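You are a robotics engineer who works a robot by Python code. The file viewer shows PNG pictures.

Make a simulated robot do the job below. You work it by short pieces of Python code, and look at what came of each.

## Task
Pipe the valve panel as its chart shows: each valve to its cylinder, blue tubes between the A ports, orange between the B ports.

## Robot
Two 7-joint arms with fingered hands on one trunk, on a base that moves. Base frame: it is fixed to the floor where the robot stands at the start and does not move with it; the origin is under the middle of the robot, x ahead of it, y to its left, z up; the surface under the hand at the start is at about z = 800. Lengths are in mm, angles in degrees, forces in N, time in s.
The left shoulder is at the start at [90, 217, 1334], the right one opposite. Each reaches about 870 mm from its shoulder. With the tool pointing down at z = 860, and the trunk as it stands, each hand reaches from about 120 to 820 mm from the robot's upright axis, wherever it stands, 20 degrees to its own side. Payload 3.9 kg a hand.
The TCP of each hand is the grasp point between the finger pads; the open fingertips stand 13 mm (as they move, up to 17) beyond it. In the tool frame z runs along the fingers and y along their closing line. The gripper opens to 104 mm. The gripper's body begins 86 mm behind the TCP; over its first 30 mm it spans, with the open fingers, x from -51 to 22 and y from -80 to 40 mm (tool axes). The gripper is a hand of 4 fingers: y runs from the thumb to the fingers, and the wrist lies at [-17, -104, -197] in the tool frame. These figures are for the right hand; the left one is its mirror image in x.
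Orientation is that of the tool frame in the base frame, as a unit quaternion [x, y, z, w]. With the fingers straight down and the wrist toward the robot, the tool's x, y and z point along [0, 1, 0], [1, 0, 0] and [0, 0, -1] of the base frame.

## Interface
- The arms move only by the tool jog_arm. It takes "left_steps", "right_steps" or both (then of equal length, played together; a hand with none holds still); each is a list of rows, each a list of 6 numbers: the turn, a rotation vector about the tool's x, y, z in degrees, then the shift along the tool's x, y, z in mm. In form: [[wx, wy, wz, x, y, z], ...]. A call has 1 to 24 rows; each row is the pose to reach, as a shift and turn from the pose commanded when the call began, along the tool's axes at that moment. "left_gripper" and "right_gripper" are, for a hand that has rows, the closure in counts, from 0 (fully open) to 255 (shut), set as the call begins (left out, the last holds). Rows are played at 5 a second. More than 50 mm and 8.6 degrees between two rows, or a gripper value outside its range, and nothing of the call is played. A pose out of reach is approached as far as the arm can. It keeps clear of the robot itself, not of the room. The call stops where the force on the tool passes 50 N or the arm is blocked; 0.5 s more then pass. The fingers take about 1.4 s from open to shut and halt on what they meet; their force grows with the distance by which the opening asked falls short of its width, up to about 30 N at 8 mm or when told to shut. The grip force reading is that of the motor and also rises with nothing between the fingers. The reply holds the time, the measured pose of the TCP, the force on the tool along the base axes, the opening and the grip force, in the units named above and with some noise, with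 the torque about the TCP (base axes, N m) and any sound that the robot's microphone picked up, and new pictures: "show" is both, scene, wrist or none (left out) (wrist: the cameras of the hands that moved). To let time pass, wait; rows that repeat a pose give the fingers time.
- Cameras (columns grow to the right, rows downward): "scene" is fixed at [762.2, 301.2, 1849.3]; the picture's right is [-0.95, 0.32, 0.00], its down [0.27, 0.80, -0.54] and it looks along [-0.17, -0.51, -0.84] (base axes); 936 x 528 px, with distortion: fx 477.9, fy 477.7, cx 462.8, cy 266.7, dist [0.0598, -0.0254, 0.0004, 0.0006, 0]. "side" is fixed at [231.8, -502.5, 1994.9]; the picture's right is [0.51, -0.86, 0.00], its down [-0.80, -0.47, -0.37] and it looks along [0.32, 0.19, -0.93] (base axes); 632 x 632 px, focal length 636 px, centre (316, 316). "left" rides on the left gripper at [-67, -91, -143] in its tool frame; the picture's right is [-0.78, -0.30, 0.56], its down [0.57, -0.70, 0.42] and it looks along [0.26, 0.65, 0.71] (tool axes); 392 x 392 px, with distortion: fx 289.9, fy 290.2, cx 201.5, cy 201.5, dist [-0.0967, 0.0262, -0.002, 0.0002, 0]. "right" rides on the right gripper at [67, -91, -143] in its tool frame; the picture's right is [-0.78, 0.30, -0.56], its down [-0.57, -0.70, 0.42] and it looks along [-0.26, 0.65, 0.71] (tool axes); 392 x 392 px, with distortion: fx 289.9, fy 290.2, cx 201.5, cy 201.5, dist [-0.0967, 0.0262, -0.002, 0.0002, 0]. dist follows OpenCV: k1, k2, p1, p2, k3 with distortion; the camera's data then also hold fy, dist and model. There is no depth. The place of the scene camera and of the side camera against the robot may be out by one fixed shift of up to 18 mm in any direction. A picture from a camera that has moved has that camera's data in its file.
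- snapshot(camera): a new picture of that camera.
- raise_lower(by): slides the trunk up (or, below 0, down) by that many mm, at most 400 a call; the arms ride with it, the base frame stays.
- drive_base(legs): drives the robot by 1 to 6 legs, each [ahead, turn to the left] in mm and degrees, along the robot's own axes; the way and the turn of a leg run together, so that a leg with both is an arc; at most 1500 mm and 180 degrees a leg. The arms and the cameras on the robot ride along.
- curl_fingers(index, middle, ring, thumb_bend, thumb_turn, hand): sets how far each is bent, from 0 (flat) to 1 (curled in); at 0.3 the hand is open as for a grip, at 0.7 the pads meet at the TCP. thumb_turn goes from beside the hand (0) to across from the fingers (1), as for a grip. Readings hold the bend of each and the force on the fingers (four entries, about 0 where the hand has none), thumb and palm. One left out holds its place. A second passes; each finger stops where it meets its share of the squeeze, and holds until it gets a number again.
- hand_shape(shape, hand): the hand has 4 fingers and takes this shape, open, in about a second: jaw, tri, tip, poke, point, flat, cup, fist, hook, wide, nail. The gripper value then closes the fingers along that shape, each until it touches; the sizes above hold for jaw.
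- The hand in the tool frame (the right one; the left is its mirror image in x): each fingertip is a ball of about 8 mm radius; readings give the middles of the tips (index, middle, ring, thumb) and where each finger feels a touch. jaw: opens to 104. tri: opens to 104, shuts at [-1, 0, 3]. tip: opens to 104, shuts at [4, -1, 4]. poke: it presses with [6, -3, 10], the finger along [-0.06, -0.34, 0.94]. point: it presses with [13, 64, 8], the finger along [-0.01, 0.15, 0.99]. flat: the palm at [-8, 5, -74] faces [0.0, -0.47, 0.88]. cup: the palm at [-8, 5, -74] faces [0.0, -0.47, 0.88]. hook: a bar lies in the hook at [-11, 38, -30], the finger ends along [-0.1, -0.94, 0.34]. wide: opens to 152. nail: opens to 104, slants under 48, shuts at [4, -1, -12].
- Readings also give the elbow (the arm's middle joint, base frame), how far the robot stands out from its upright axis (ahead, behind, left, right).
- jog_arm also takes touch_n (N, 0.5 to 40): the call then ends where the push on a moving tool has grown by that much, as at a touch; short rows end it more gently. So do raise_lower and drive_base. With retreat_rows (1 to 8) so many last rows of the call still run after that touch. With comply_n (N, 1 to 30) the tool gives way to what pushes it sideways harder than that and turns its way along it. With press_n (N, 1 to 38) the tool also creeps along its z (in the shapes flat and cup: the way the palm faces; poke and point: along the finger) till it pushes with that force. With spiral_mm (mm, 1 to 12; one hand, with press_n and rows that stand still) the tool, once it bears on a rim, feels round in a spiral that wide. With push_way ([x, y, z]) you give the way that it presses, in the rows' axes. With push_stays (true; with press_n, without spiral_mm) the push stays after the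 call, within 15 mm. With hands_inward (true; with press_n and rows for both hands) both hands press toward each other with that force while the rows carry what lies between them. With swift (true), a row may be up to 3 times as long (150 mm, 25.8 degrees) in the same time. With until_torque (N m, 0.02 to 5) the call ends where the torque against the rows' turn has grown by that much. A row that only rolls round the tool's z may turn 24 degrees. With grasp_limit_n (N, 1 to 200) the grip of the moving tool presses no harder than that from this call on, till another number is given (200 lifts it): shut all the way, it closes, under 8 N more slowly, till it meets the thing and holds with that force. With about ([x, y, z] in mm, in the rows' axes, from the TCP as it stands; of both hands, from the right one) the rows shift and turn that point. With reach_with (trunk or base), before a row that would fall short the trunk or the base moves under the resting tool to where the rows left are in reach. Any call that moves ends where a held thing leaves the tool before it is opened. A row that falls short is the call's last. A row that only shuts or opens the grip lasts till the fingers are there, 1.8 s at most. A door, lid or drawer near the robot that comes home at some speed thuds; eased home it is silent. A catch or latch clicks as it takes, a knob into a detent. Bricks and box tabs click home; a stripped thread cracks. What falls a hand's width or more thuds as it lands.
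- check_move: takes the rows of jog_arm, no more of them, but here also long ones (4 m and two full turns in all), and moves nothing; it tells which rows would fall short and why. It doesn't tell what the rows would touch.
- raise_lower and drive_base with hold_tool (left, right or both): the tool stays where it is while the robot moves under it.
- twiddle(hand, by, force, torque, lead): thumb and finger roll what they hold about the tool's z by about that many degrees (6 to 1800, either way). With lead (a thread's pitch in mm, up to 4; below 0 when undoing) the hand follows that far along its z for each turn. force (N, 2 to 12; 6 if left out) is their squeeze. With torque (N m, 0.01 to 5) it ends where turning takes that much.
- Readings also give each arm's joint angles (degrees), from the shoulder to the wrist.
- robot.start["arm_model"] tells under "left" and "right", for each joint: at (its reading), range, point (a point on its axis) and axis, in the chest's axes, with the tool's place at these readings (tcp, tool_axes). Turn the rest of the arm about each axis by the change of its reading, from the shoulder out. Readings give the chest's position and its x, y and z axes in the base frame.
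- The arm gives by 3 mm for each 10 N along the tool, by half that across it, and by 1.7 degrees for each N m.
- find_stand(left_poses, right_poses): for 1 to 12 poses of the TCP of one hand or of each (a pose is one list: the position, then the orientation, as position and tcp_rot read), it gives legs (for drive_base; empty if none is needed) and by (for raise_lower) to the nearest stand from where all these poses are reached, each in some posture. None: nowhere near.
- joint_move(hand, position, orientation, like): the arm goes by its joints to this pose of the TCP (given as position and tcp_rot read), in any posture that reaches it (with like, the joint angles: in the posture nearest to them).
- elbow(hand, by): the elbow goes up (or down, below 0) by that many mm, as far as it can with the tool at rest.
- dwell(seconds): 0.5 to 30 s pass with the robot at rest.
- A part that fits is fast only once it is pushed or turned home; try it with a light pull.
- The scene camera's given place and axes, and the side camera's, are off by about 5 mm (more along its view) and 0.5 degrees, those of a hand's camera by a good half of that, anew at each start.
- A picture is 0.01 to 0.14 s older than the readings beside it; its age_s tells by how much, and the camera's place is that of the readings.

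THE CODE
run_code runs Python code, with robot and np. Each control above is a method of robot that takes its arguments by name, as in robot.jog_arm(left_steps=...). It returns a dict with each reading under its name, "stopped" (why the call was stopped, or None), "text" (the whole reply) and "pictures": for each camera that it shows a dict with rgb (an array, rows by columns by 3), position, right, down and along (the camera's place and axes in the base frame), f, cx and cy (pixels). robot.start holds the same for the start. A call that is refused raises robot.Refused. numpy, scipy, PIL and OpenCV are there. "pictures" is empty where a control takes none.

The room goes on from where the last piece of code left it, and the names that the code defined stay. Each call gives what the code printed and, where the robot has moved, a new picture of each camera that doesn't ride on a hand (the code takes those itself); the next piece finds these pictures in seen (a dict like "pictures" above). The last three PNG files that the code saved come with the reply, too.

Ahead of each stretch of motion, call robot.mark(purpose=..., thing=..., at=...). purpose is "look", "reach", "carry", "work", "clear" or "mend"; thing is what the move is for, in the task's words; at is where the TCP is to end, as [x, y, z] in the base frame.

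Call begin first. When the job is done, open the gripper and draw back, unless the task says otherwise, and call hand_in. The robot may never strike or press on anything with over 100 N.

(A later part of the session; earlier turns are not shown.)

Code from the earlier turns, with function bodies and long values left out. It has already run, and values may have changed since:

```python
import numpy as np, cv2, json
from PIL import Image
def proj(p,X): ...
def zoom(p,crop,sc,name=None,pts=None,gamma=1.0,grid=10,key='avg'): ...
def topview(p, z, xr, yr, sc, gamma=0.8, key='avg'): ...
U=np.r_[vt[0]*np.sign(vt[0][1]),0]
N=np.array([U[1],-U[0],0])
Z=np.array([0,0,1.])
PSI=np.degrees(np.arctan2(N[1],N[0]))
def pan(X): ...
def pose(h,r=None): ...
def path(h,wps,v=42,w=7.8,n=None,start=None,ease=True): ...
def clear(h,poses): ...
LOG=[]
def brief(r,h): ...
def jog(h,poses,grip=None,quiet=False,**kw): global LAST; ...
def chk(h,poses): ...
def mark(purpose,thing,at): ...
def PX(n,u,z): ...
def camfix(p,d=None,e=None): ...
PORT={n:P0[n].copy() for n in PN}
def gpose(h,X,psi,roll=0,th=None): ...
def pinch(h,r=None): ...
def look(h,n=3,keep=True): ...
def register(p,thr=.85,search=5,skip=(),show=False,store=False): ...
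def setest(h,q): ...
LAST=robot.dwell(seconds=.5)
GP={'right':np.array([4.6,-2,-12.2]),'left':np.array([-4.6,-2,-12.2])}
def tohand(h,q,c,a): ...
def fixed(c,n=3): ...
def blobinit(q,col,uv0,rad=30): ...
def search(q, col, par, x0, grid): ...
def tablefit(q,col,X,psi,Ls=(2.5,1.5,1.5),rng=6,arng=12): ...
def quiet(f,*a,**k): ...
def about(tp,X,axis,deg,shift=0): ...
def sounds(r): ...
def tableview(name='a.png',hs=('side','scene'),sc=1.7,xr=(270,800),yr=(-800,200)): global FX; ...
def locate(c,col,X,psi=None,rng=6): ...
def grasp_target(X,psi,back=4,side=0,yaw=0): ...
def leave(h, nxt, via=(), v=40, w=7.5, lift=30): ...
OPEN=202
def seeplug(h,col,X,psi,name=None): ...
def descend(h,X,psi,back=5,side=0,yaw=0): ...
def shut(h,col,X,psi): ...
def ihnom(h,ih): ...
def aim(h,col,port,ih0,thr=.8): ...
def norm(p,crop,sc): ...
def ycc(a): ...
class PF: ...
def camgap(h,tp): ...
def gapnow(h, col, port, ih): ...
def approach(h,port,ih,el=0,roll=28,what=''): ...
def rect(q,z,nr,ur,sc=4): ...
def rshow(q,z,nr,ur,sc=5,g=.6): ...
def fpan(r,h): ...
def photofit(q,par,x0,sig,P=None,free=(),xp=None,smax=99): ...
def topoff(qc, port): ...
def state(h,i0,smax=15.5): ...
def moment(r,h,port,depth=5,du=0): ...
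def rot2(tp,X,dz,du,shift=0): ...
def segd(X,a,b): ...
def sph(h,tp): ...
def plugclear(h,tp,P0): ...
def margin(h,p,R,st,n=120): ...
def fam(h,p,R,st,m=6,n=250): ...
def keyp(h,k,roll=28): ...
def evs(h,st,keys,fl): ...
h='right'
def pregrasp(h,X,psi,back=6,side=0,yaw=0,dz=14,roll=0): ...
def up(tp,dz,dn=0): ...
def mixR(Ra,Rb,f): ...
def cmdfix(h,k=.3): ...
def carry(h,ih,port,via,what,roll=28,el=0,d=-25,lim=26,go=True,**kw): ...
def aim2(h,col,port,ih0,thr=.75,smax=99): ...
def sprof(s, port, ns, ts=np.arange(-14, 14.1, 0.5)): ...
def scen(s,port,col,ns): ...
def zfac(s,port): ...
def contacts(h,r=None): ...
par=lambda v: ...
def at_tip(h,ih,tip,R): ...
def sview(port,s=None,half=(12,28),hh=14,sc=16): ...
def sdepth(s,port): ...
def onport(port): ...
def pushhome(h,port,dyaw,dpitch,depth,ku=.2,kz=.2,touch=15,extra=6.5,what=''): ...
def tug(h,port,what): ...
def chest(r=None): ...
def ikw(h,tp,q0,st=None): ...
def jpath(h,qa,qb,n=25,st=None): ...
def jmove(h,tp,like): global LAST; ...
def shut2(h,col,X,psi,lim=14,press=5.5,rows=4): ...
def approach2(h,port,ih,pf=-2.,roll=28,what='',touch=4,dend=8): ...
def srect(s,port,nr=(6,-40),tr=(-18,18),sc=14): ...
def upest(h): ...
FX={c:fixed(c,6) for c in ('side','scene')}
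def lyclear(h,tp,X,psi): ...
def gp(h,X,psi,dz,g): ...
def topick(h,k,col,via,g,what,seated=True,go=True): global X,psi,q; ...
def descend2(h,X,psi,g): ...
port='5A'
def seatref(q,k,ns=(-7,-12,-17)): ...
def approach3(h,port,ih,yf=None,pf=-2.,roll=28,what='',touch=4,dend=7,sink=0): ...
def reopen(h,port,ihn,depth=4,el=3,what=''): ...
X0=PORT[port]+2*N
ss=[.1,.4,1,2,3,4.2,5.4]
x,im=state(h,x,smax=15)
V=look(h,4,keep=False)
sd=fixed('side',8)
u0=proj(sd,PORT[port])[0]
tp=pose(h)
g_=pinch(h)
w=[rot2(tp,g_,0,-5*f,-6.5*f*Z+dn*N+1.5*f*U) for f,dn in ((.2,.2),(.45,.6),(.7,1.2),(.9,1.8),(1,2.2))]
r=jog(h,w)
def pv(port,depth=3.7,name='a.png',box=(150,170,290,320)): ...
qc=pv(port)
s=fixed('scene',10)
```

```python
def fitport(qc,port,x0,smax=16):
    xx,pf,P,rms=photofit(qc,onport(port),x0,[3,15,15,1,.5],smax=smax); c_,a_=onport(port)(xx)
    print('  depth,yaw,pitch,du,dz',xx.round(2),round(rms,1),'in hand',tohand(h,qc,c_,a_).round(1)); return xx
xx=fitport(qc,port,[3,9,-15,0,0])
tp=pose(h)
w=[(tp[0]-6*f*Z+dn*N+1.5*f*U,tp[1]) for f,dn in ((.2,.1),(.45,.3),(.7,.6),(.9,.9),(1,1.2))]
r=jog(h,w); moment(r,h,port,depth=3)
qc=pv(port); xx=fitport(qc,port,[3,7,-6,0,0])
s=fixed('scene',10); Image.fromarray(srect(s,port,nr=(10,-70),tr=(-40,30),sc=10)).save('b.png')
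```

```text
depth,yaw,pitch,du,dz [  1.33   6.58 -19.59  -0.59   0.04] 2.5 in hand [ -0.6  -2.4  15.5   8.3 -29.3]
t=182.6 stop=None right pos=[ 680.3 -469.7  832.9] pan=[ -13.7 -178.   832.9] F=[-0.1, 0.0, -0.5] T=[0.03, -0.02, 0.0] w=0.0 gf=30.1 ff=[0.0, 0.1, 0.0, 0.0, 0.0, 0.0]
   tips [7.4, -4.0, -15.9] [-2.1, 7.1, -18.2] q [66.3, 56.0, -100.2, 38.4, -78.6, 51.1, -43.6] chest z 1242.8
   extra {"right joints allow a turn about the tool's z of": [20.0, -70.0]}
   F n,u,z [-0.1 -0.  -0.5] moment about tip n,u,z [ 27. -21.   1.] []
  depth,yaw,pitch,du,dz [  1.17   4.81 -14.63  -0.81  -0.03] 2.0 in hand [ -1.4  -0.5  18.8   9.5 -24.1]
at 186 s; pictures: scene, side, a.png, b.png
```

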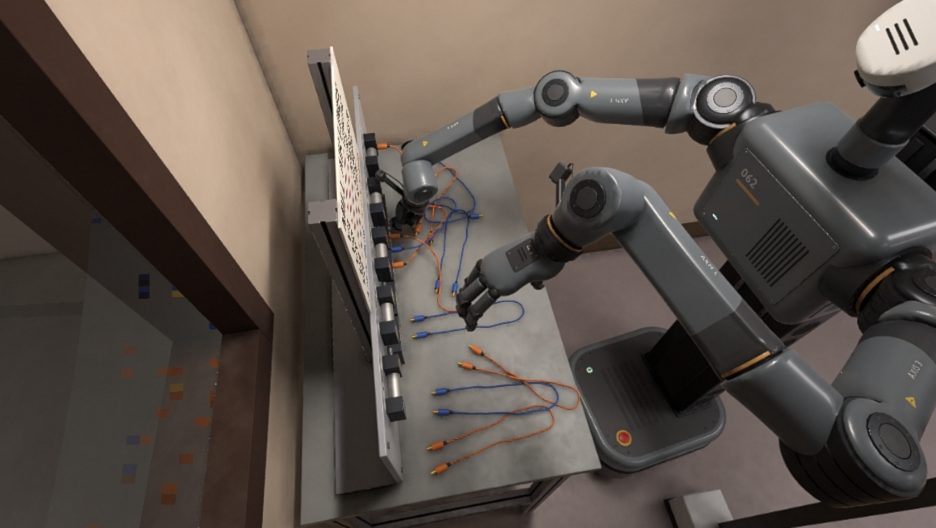

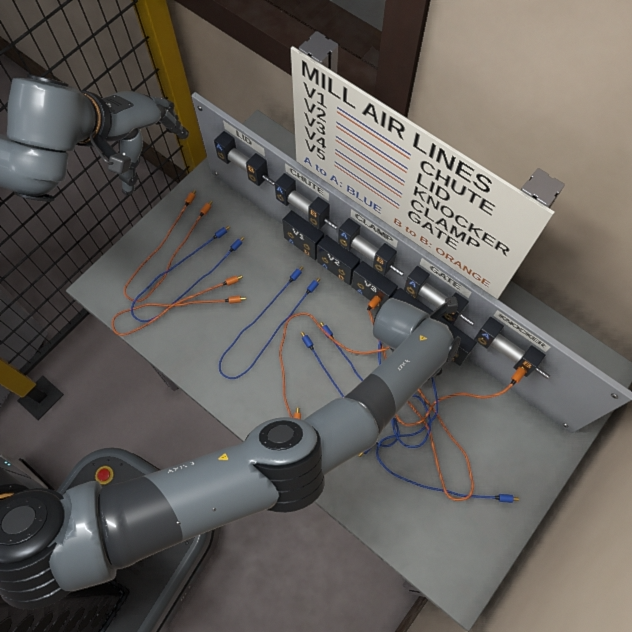

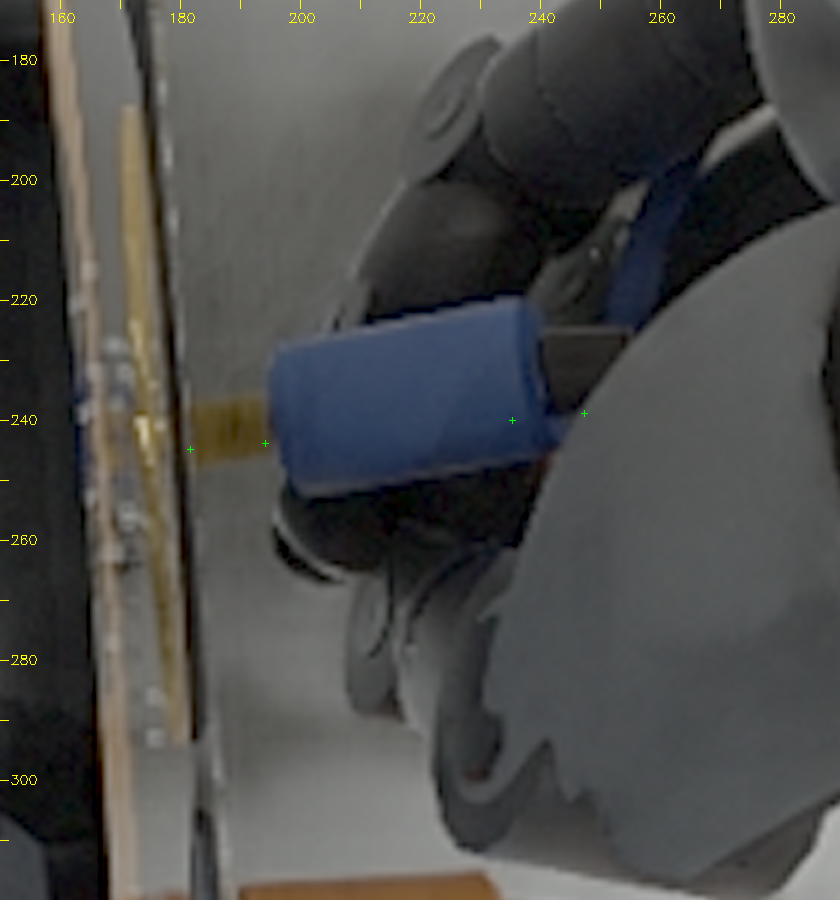

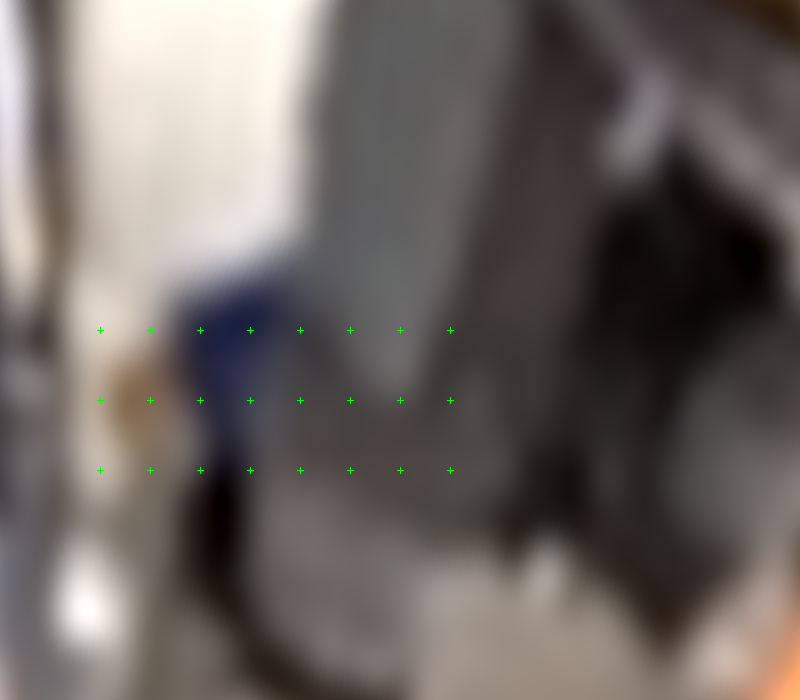

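```python
tp=pose(h)
w=[(tp[0]-dz*Z+dn*N+.25*dz*U,tp[1]) for dz,dn in ((1.5,.3),(3,.7),(4.3,1.3),(5.3,2.2),(5.8,3.2),(6,4.2))]
print(camgap(h,w[-1]),clear(h,w))
r=jog(h,w,touch_n=3); moment(r,h,port,depth=3)
qc=pv(port); xx=fitport(qc,port,[3,3,-3,0,0])
s=fixed('scene',10); Image.fromarray(srect(s,port,nr=(10,-70),tr=(-40,30),sc=10)).save('b.png')
```

```text
('cam n max', np.float64(11.3), 'z', np.float64(1011.0), np.float64(1041.0), 'u', np.float64(-185.0)) ('table', (np.float64(19.4), 5, 1), 'panel', (np.float64(-4.1), 5, 5))
t=190.0 stop=stopped in row 6 (right hand): the force on the tool changed by as much as was asked; the commanded pose now lies on the row's line, as far along as the tool got right pos=[ 685.3 -468.2  827.9] pan=[  -9.  -175.7  827.9] F=[-2.1, 0.0, 3.1] T=[-0.06, -0.22, 0.0] w=0.0 gf=29.9 ff=[0.0, 0.2, 0.0, 0.0, 0.1, 0.0]
   tips [7.4, -4.0, -15.9] [-2.1, 7.1, -18.2] q [65.7, 54.5, -99.9, 36.3, -78.4, 50.2, -43.9] chest z 1243.5
   extra {"right joints allow a turn about the tool's z of": [20.0, -70.0], 'stopped in row 6 (right hand)': "the force on the tool changed by as much as was asked; the commanded pose now lies on the row's line, as far along as the tool got"}
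   F n,u,z [-2.1 -0.3  3.1] moment about tip n,u,z [   6. -132.   31.] []
  depth,yaw,pitch,du,dz [  0.9   -1.27 -15.43  -1.19   0.14] 2.2 in hand [ -5.1   0.5  24.2   3.1 -22.8]
at 193 s; pictures: scene, side, a.png, b.png
```

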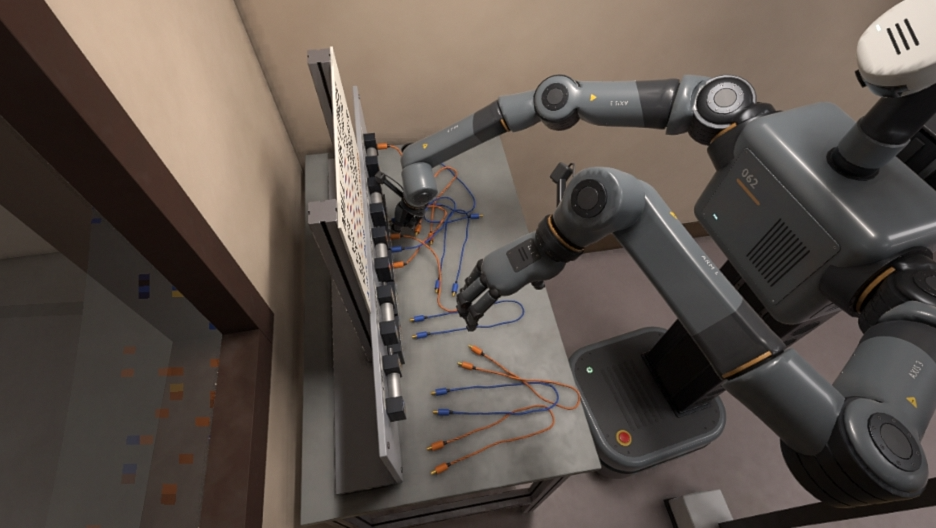

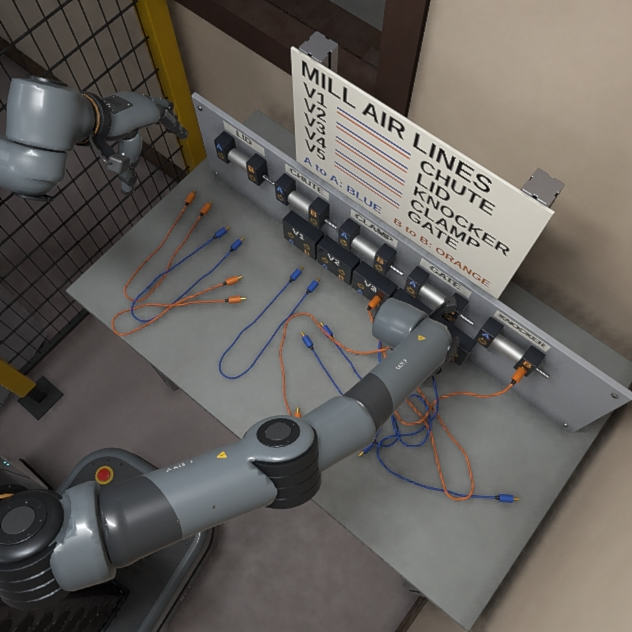

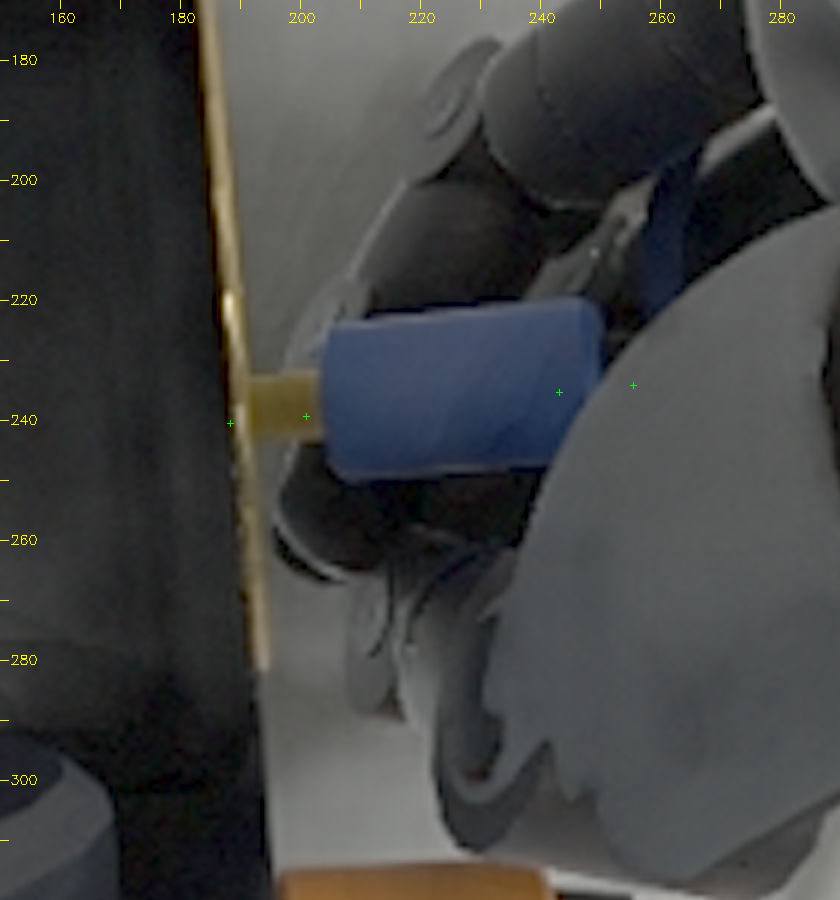

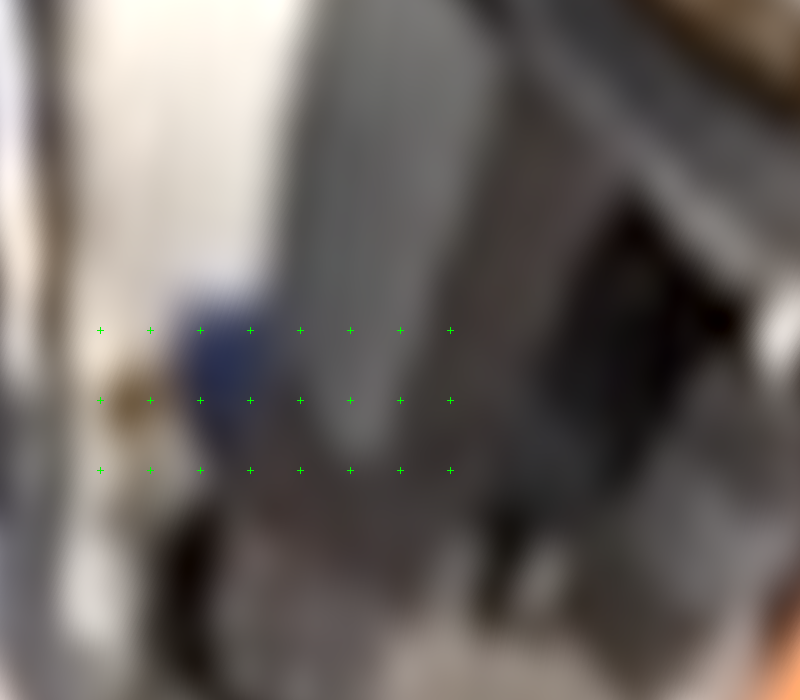

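```python
tp=pose(h); zt=tp[1][:,2]; print('tool z in panel',np.array([zt@N,zt@U,zt[2]]).round(2))
c_,a_=onport(port)(xx); print('plug centre',(pan(c_)-pan(PORT[port])).round(1),'pinch',(pan(pinch(h))-pan(PORT[port])).round(1))
w=[(tp[0]-s_*zt,tp[1]) for s_ in (1.5,2.5,3,3,3.5,4.5,6)]
mark('mend','new grip on the blue plug at V5 A',tp[0]-26*zt)
r=jog(h,w,grip=OPEN); moment(r,h,port,depth=3)
qc=pv(port); xx=fitport(qc,port,[1,0,-15,0,0])
s=fixed('scene',10); Image.fromarray(srect(s,port,nr=(10,-70),tr=(-40,30),sc=10)).save('b.png')
```

```text
tool z in panel [ 0.55  0.28 -0.79]
plug centre [[-20.8  -0.7   5.9]] pinch [[-11.6   8.6 -15.4]]
t=195.0 stop=None right pos=[ 679.7 -471.9  831.9] pan=[ -14.  -180.2  831.9] F=[-2.7, -3.3, 0.8] T=[0.14, -0.08, 0.06] w=25.2 gf=0.1 ff=[0.2, 0.3, 0.0, 0.0, 5.3, 0.0]
   tips [9.1, 18.1, -10.8] [0.2, -21.4, -13.1] q [65.9, 56.1, -99.9, 38.2, -78.5, 50.8, -43.8] chest z 1243.6
   extra {'right_touch': [None, None, None, [-2.7, -43.5, -11.9]], "right joints allow a turn about the tool's z of": [20.0, -70.0]}
   F n,u,z [-2.2 -3.7  0.8] moment about tip n,u,z [ 71.   7. 141.] []
  depth,yaw,pitch,du,dz [ 0.1  30.35  5.56  4.96  0.05] 3.5 in hand [  0.2  -5.3  14.   43.  -16.2]
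at 195 s; pictures: scene, side, a.png, b.png
```

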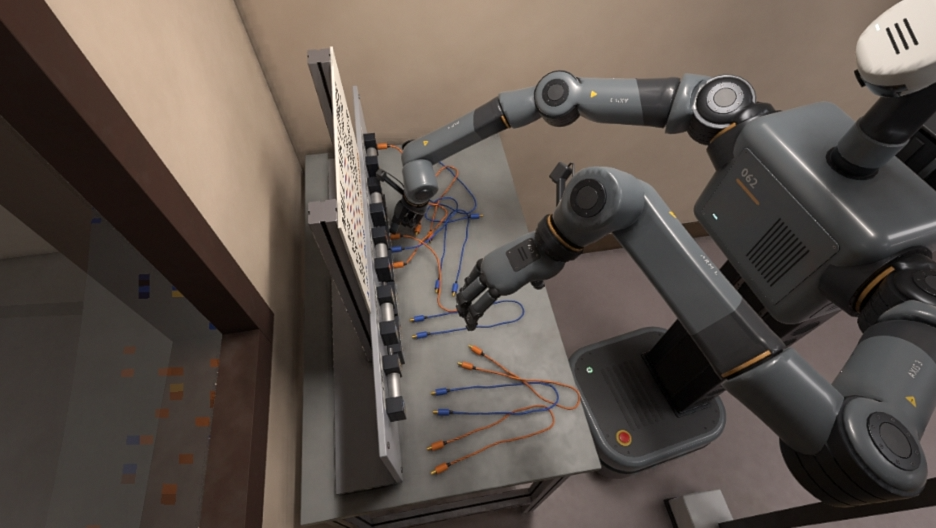

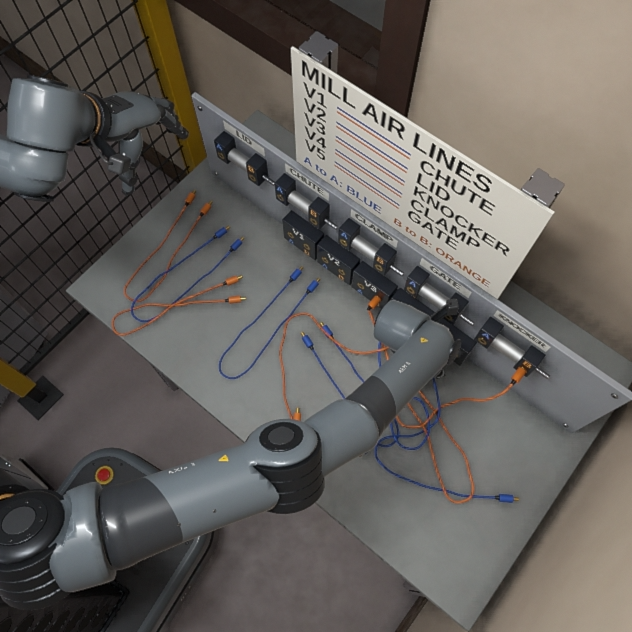

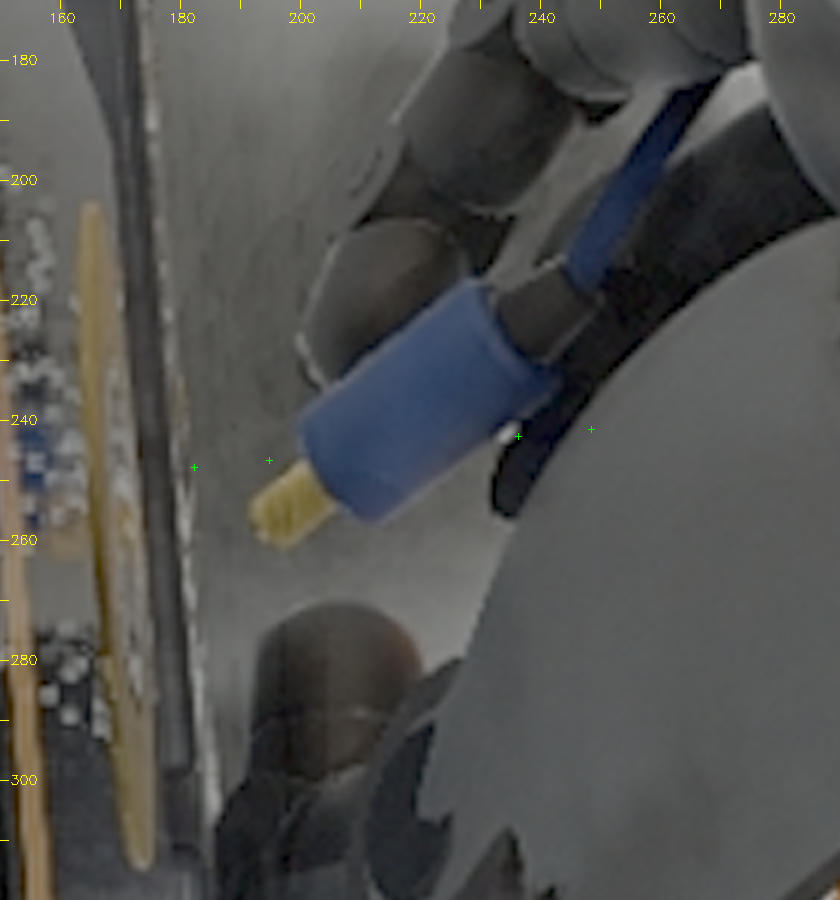

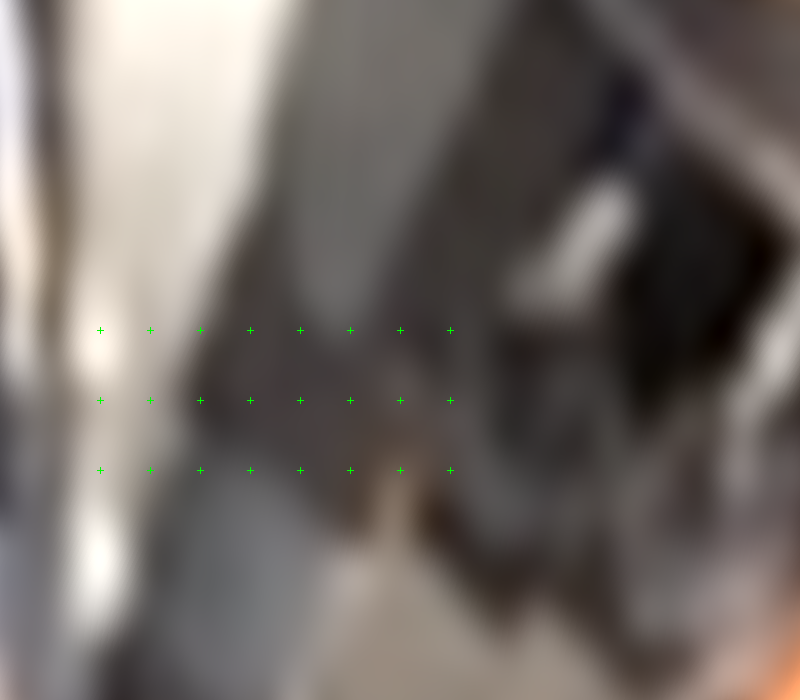

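```python
tp=pose(h)
w=path(h,[(tp[0]-6*N-6*U+4*Z,tp[1]),(tp[0]-40*N-14*U+22*Z,tp[1])],v=14)
mark('mend','blue tube plug away from the panel',w[-1][0]); cmdfix(h)
r=jog(h,w)
V=look(h,2,keep=False)
tableview('b.png',hs=('side',),sc=2.4,xr=(330,730),yr=(-800,-300))
Image.fromarray(np.hstack([zoom(V,(0,0,392,392),2,gamma=.55),topview(FX['scene'],804,(338,730),(-800,-300),2)])).save('a.png')
```

```text
t=196.4 stop=None right pos=[ 637.8 -478.8  855.4] pan=[ -54.4 -193.4  855.4] F=[-0.3, 0.5, -0.3] T=[0.04, 0.0, 0.03] w=23.3 gf=0.0 ff=[0.1, 0.2, 0.0, 0.0, 0.1, 0.1]
   tips [9.1, 18.1, -10.8] [1.0, -20.1, -12.9] q [69.3, 68.9, -102.2, 57.4, -83.9, 49.8, -35.8] chest z 1243.6
   extra {"right joints allow a turn about the tool's z of": [60.0, -70.0]}
Traceback (most recent call last):
  File "code136", line 8, in <module>
    Image.fromarray(np.hstack([zoom(V,(0,0,392,392),2,gamma=.55),topview(FX['scene'],804,(338,730),(-800,-300),2)])).save('a.png')
                                                                         ~~^^^^^^^^^
KeyError: 'scene'
at 196 s; pictures: scene, side, b.png
```

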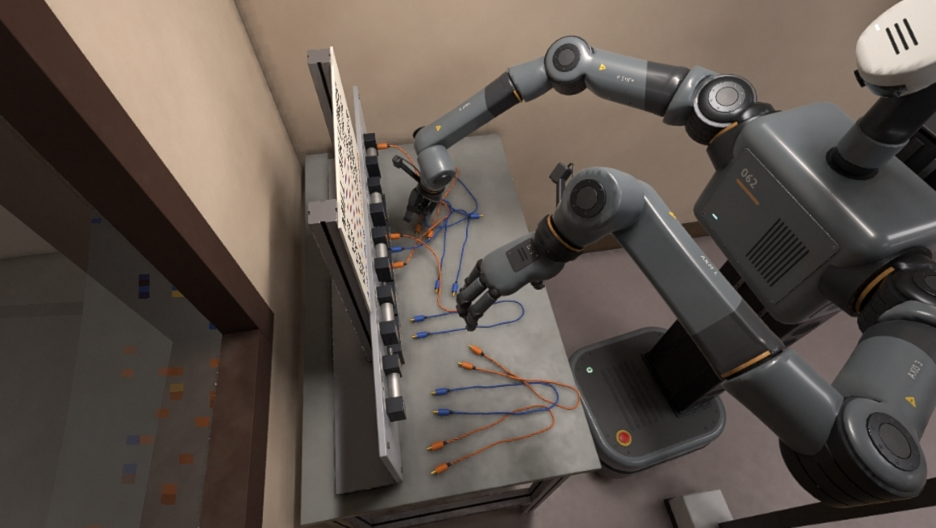

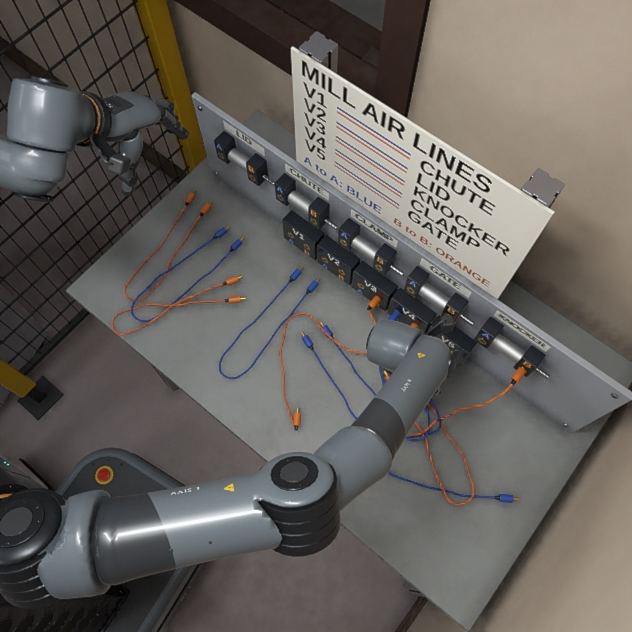

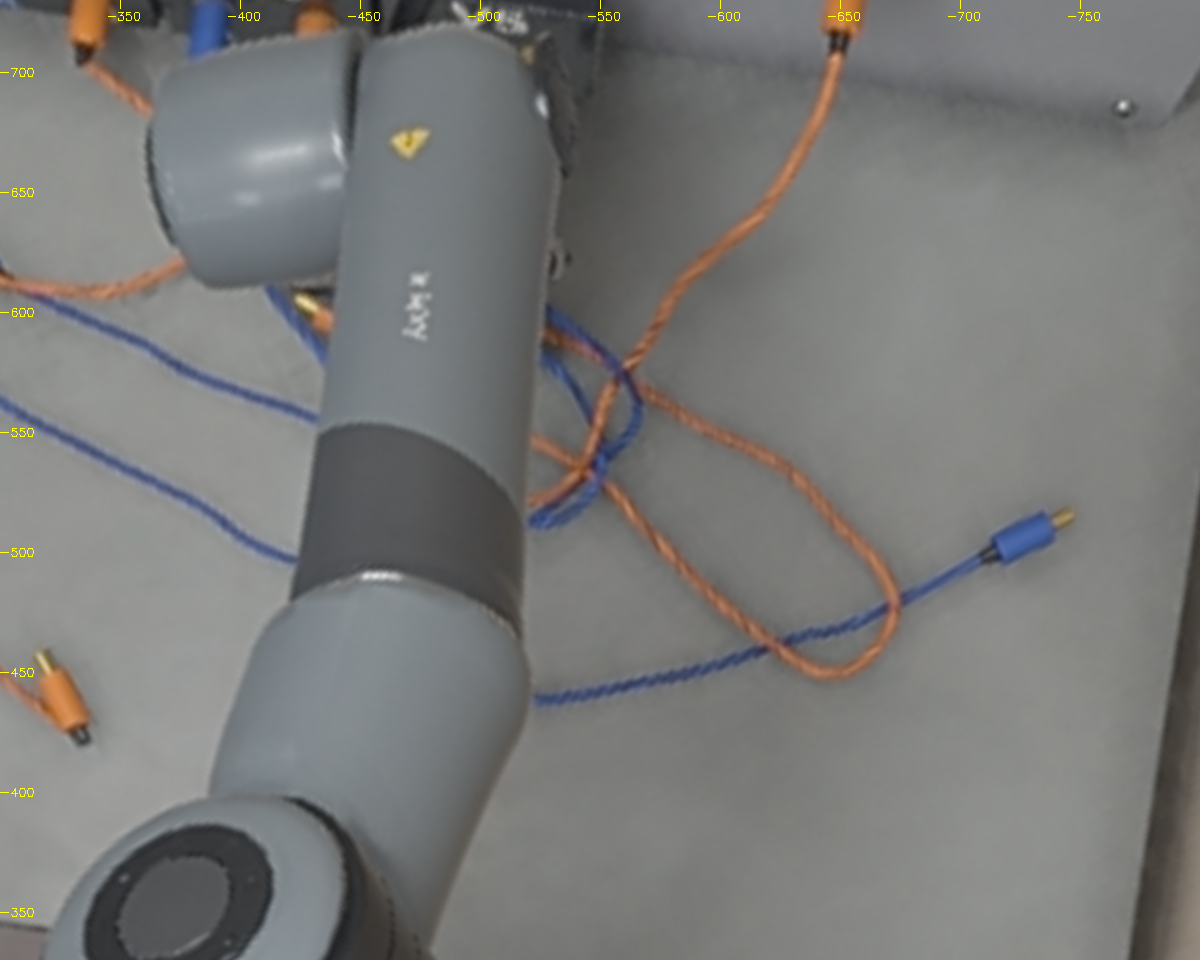

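```python
V=look(h,3,keep=False); s=fixed('scene',8)
Image.fromarray(zoom(V,(0,0,392,392),3,gamma=.55)).save('a.png')
Image.fromarray(zoom(s,(370,140,500,300),6,gamma=.6)).save('b.png')
```

```text
at 196 s; pictures: a.png, b.png
```

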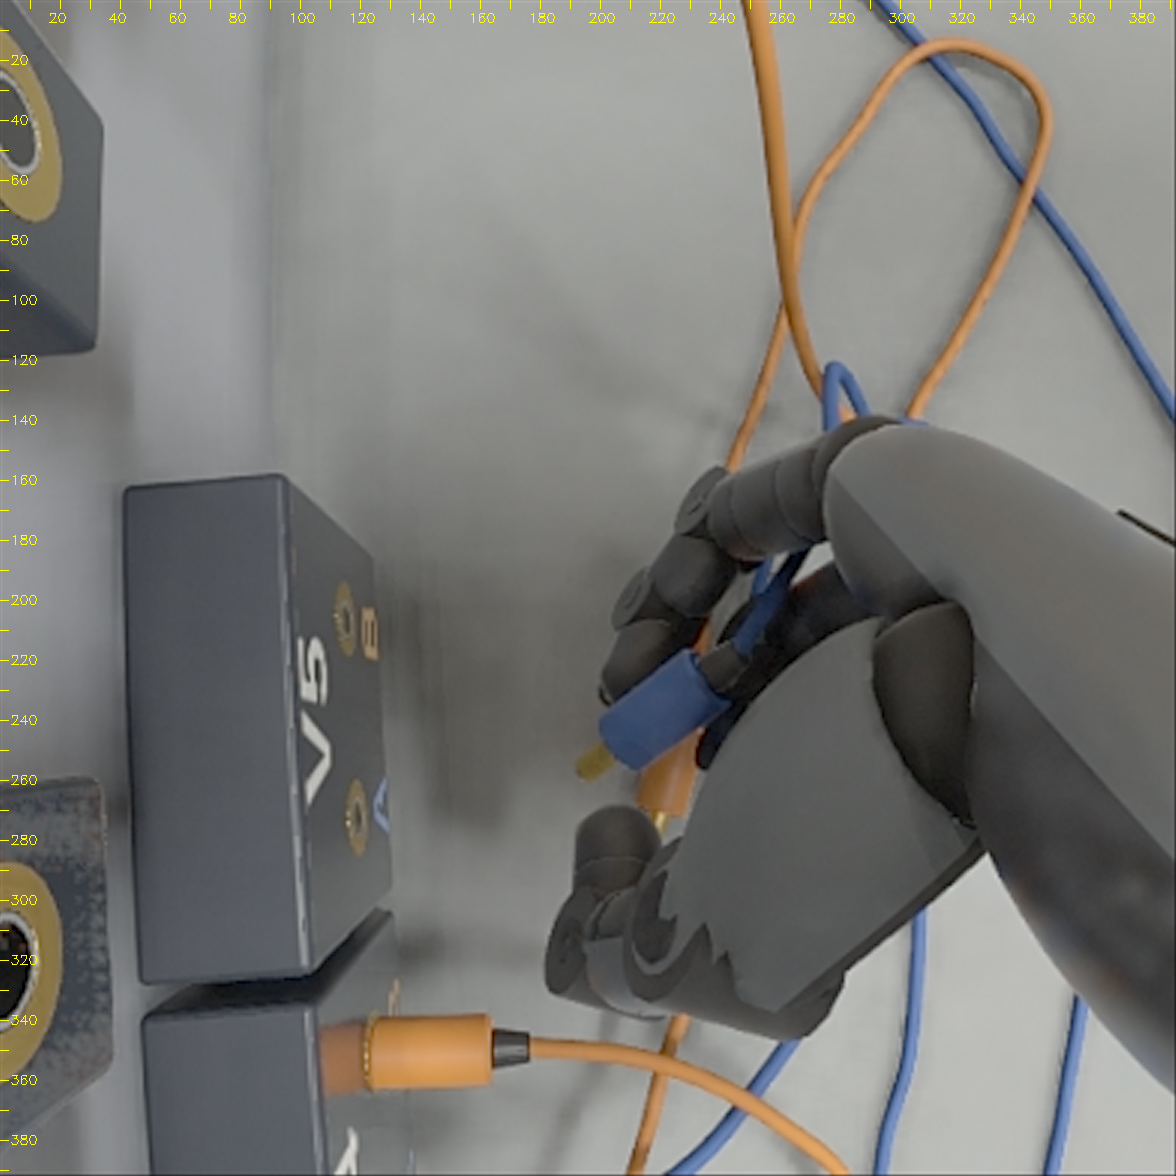

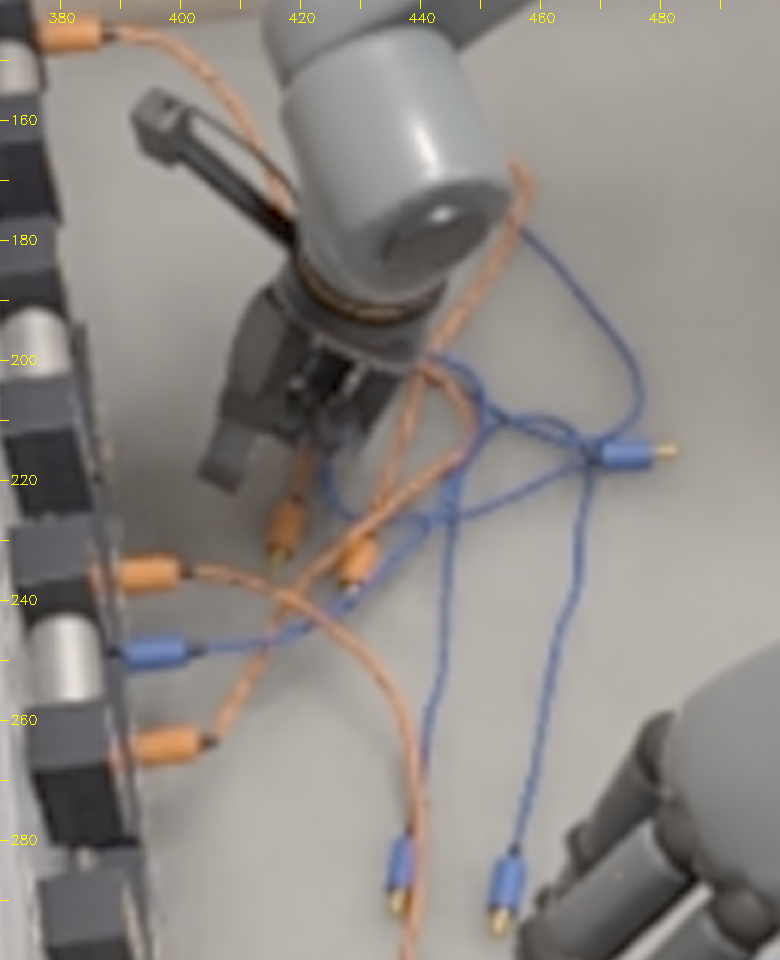

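```python
tgt=gpose(h,PX(-55,-250,822),PSI+5,0,27); print(camgap(h,tgt),clear(h,[tgt]))
tp=pose(h); w=path(h,[(PX(-58,-230,850)-mixR(tp[1],tgt[1],.6)@GP[h],mixR(tp[1],tgt[1],.6)),tgt],v=16,w=6); c=chk(h,w)
mark('mend','lay the blue plug on the table',tgt[0])
r=jog(h,w,touch_n=6)
V=look(h,2,keep=False); im1=zoom(V,(100,100,330,350),3,gamma=.55)
def curl(h,**k):
    global LAST
    r=robot.curl_fingers(hand=h,**k); LAST=r; LOG.append({k:v for k,v in r.items() if k!='pictures'}); brief(r,h); return r
print(LAST['right_bend'])
r=curl(h,index=.58)
V=look(h,2,keep=False); im2=zoom(V,(100,100,330,350),3,gamma=.55); Image.fromarray(np.hstack([im1,im2])).save('a.png')
```

```text
('cam n max', np.float64(-37.0), 'z', np.float64(969.0), np.float64(1004.0), 'u', np.float64(-160.0)) ('table', (np.float64(12.8), 0, 0), 'panel', (np.float64(36.3), 0, 18))
check: every row is in reach
right fingertips at the last pose, as now bent (base frame): [[628.0, -554.0, 821.0], [601.0, -525.0, 844.0], [582.0, -517.0, 843.0], [631.0, -515.0, 821.0]] ('table', (np.float64(12.8), 7, 0), 'panel', (np.float64(34.5), 4, 18))
t=199.9 stop=None right pos=[ 631.5 -535.2  807.4] pan=[ -52.  -250.1  807.4] F=[0.0, -0.2, 0.5] T=[0.02, -0.01, 0.0] w=23.3 gf=0.0 ff=[0.0, 0.1, 0.0, 0.1, 0.1, 0.1]
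   tips [9.1, 18.1, -10.8] [1.0, -20.1, -12.9] q [70.3, 58.0, -113.8, 50.1, -109.3, 48.3, -34.2] chest z 1242.5
   extra {"right joints allow a turn about the tool's z of": [50.0, -50.0]}
[0.72, 0.93, 0.95, 0.5, 1.0]
t=201.4 stop=None right pos=[ 630.3 -535.3  808.3] pan=[ -53.2 -250.4  808.3] F=[-0.2, 0.4, 1.6] T=[-0.04, 0.0, -0.03] w=22.1 gf=0.5 ff=[0.5, 0.1, 0.1, 0.1, 0.1, 0.0]
   tips [8.6, 15.4, -1.2] [0.8, -18.7, -13.2] q [70.3, 58.1, -113.9, 50.3, -109.4, 48.4, -33.9] chest z 1242.5
   extra {'left_mean force': [-0.17, -0.1, 0.03], 'right_mean force': [0.27, 0.17, 0.65], 'right_touch': [[5.1, 8.7, 1.0], None, None, None]}
at 202 s; pictures: scene, side, a.png
```

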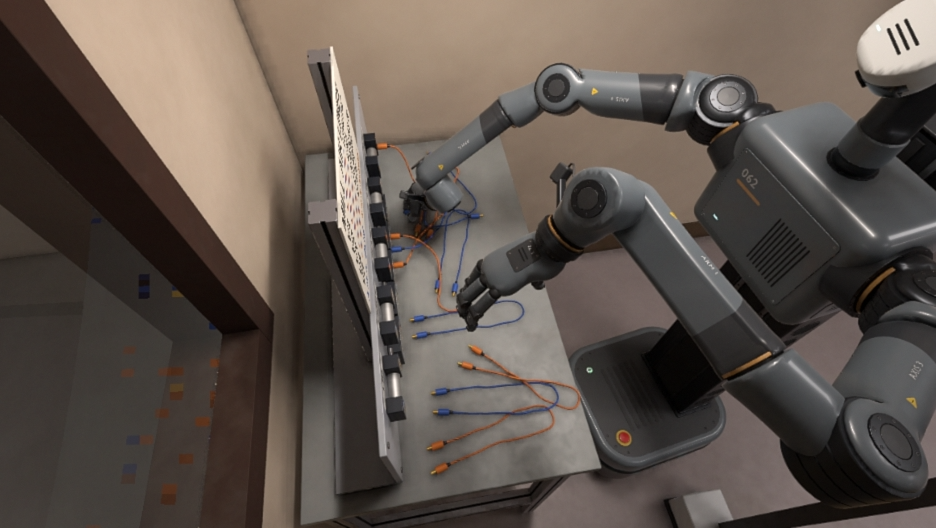

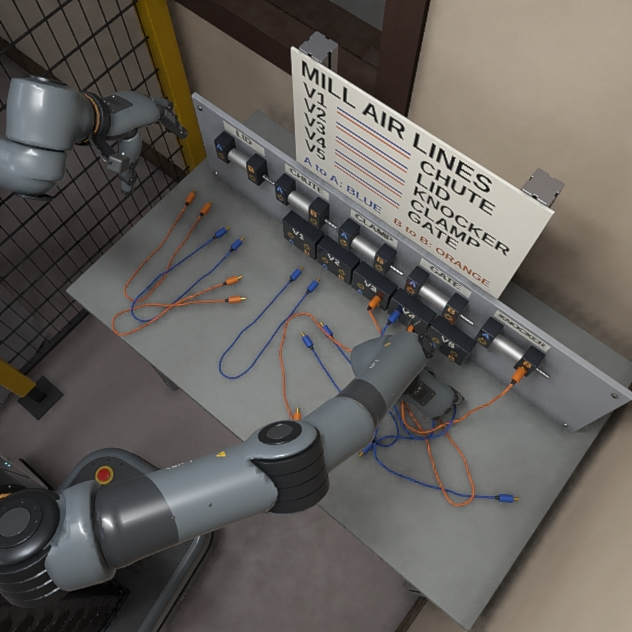

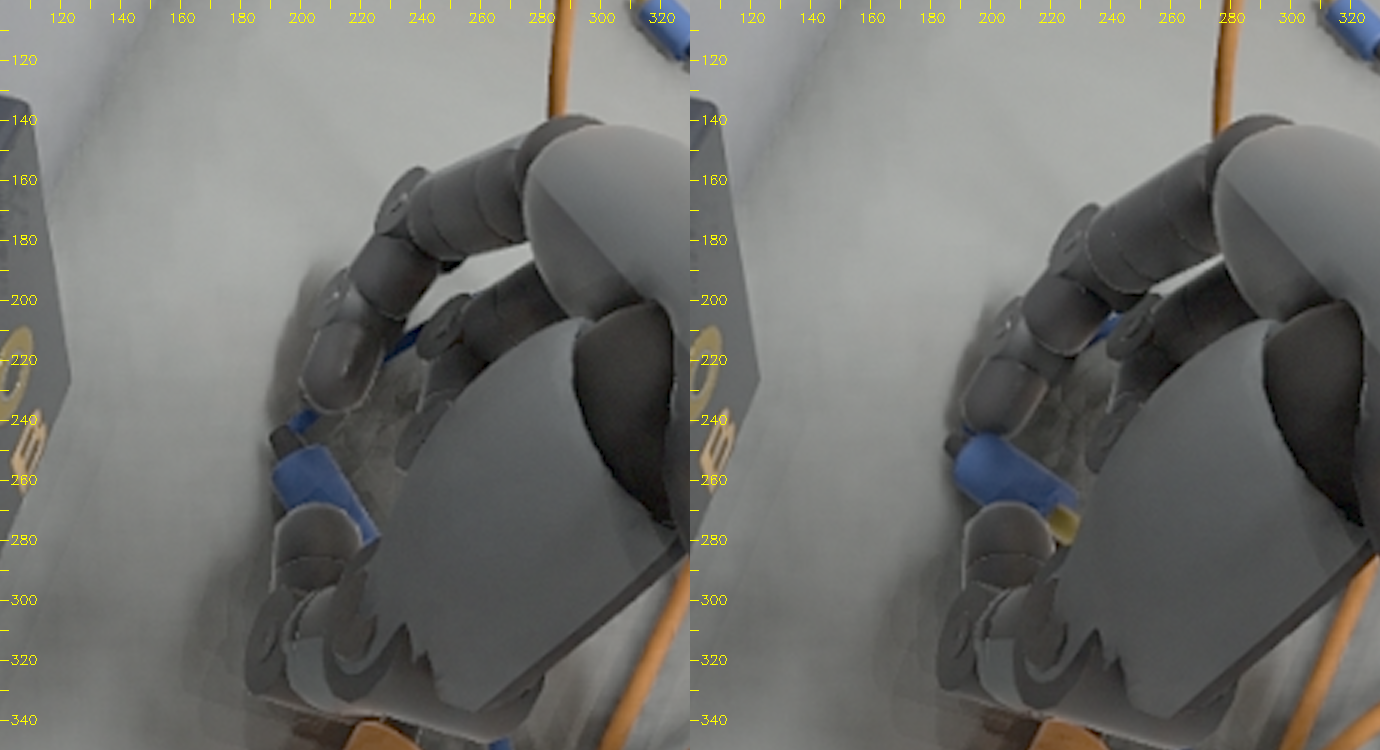

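```python
tp=pose(h)
w=path(h,[(tp[0]+30*Z-6*N,tp[1])],v=15)
mark('mend','blue tube plug for V5 A',w[-1][0])
r=jog(h,w,grip=OPEN); print(r['right_shape'],r['right_bend'])
V=look(h,3); q=register(V,thr=.8); setest(h,q)
Image.fromarray(np.hstack([zoom(q,(0,0,392,392),2,gamma=.55),topview(q,806,(540,736),(-620,-440),4)])).save('a.png')
```

```text
t=203.1 stop=None right pos=[ 624.2 -534.8  836.3] pan=[ -59.3 -250.9  836.3] F=[-0.1, 0.0, 0.1] T=[-0.01, -0.01, 0.0] w=22.1 gf=0.1 ff=[0.1, 0.1, 0.0, 0.1, 0.0, 0.0]
   tips [9.5, 18.9, -11.8] [0.5, -18.9, -13.6] q [74.4, 63.1, -114.6, 57.7, -110.8, 50.8, -33.0] chest z 1242.5
   extra {"right joints allow a turn about the tool's z of": [60.0, -50.0]}
nail [0.72, 0.93, 0.95, 0.5, 1.0]
  reg ['5A'] shift [-0.52  0.25 -0.16  0.    0.01  0.  ] res [0.]
at 203 s; pictures: scene, side, a.png
```

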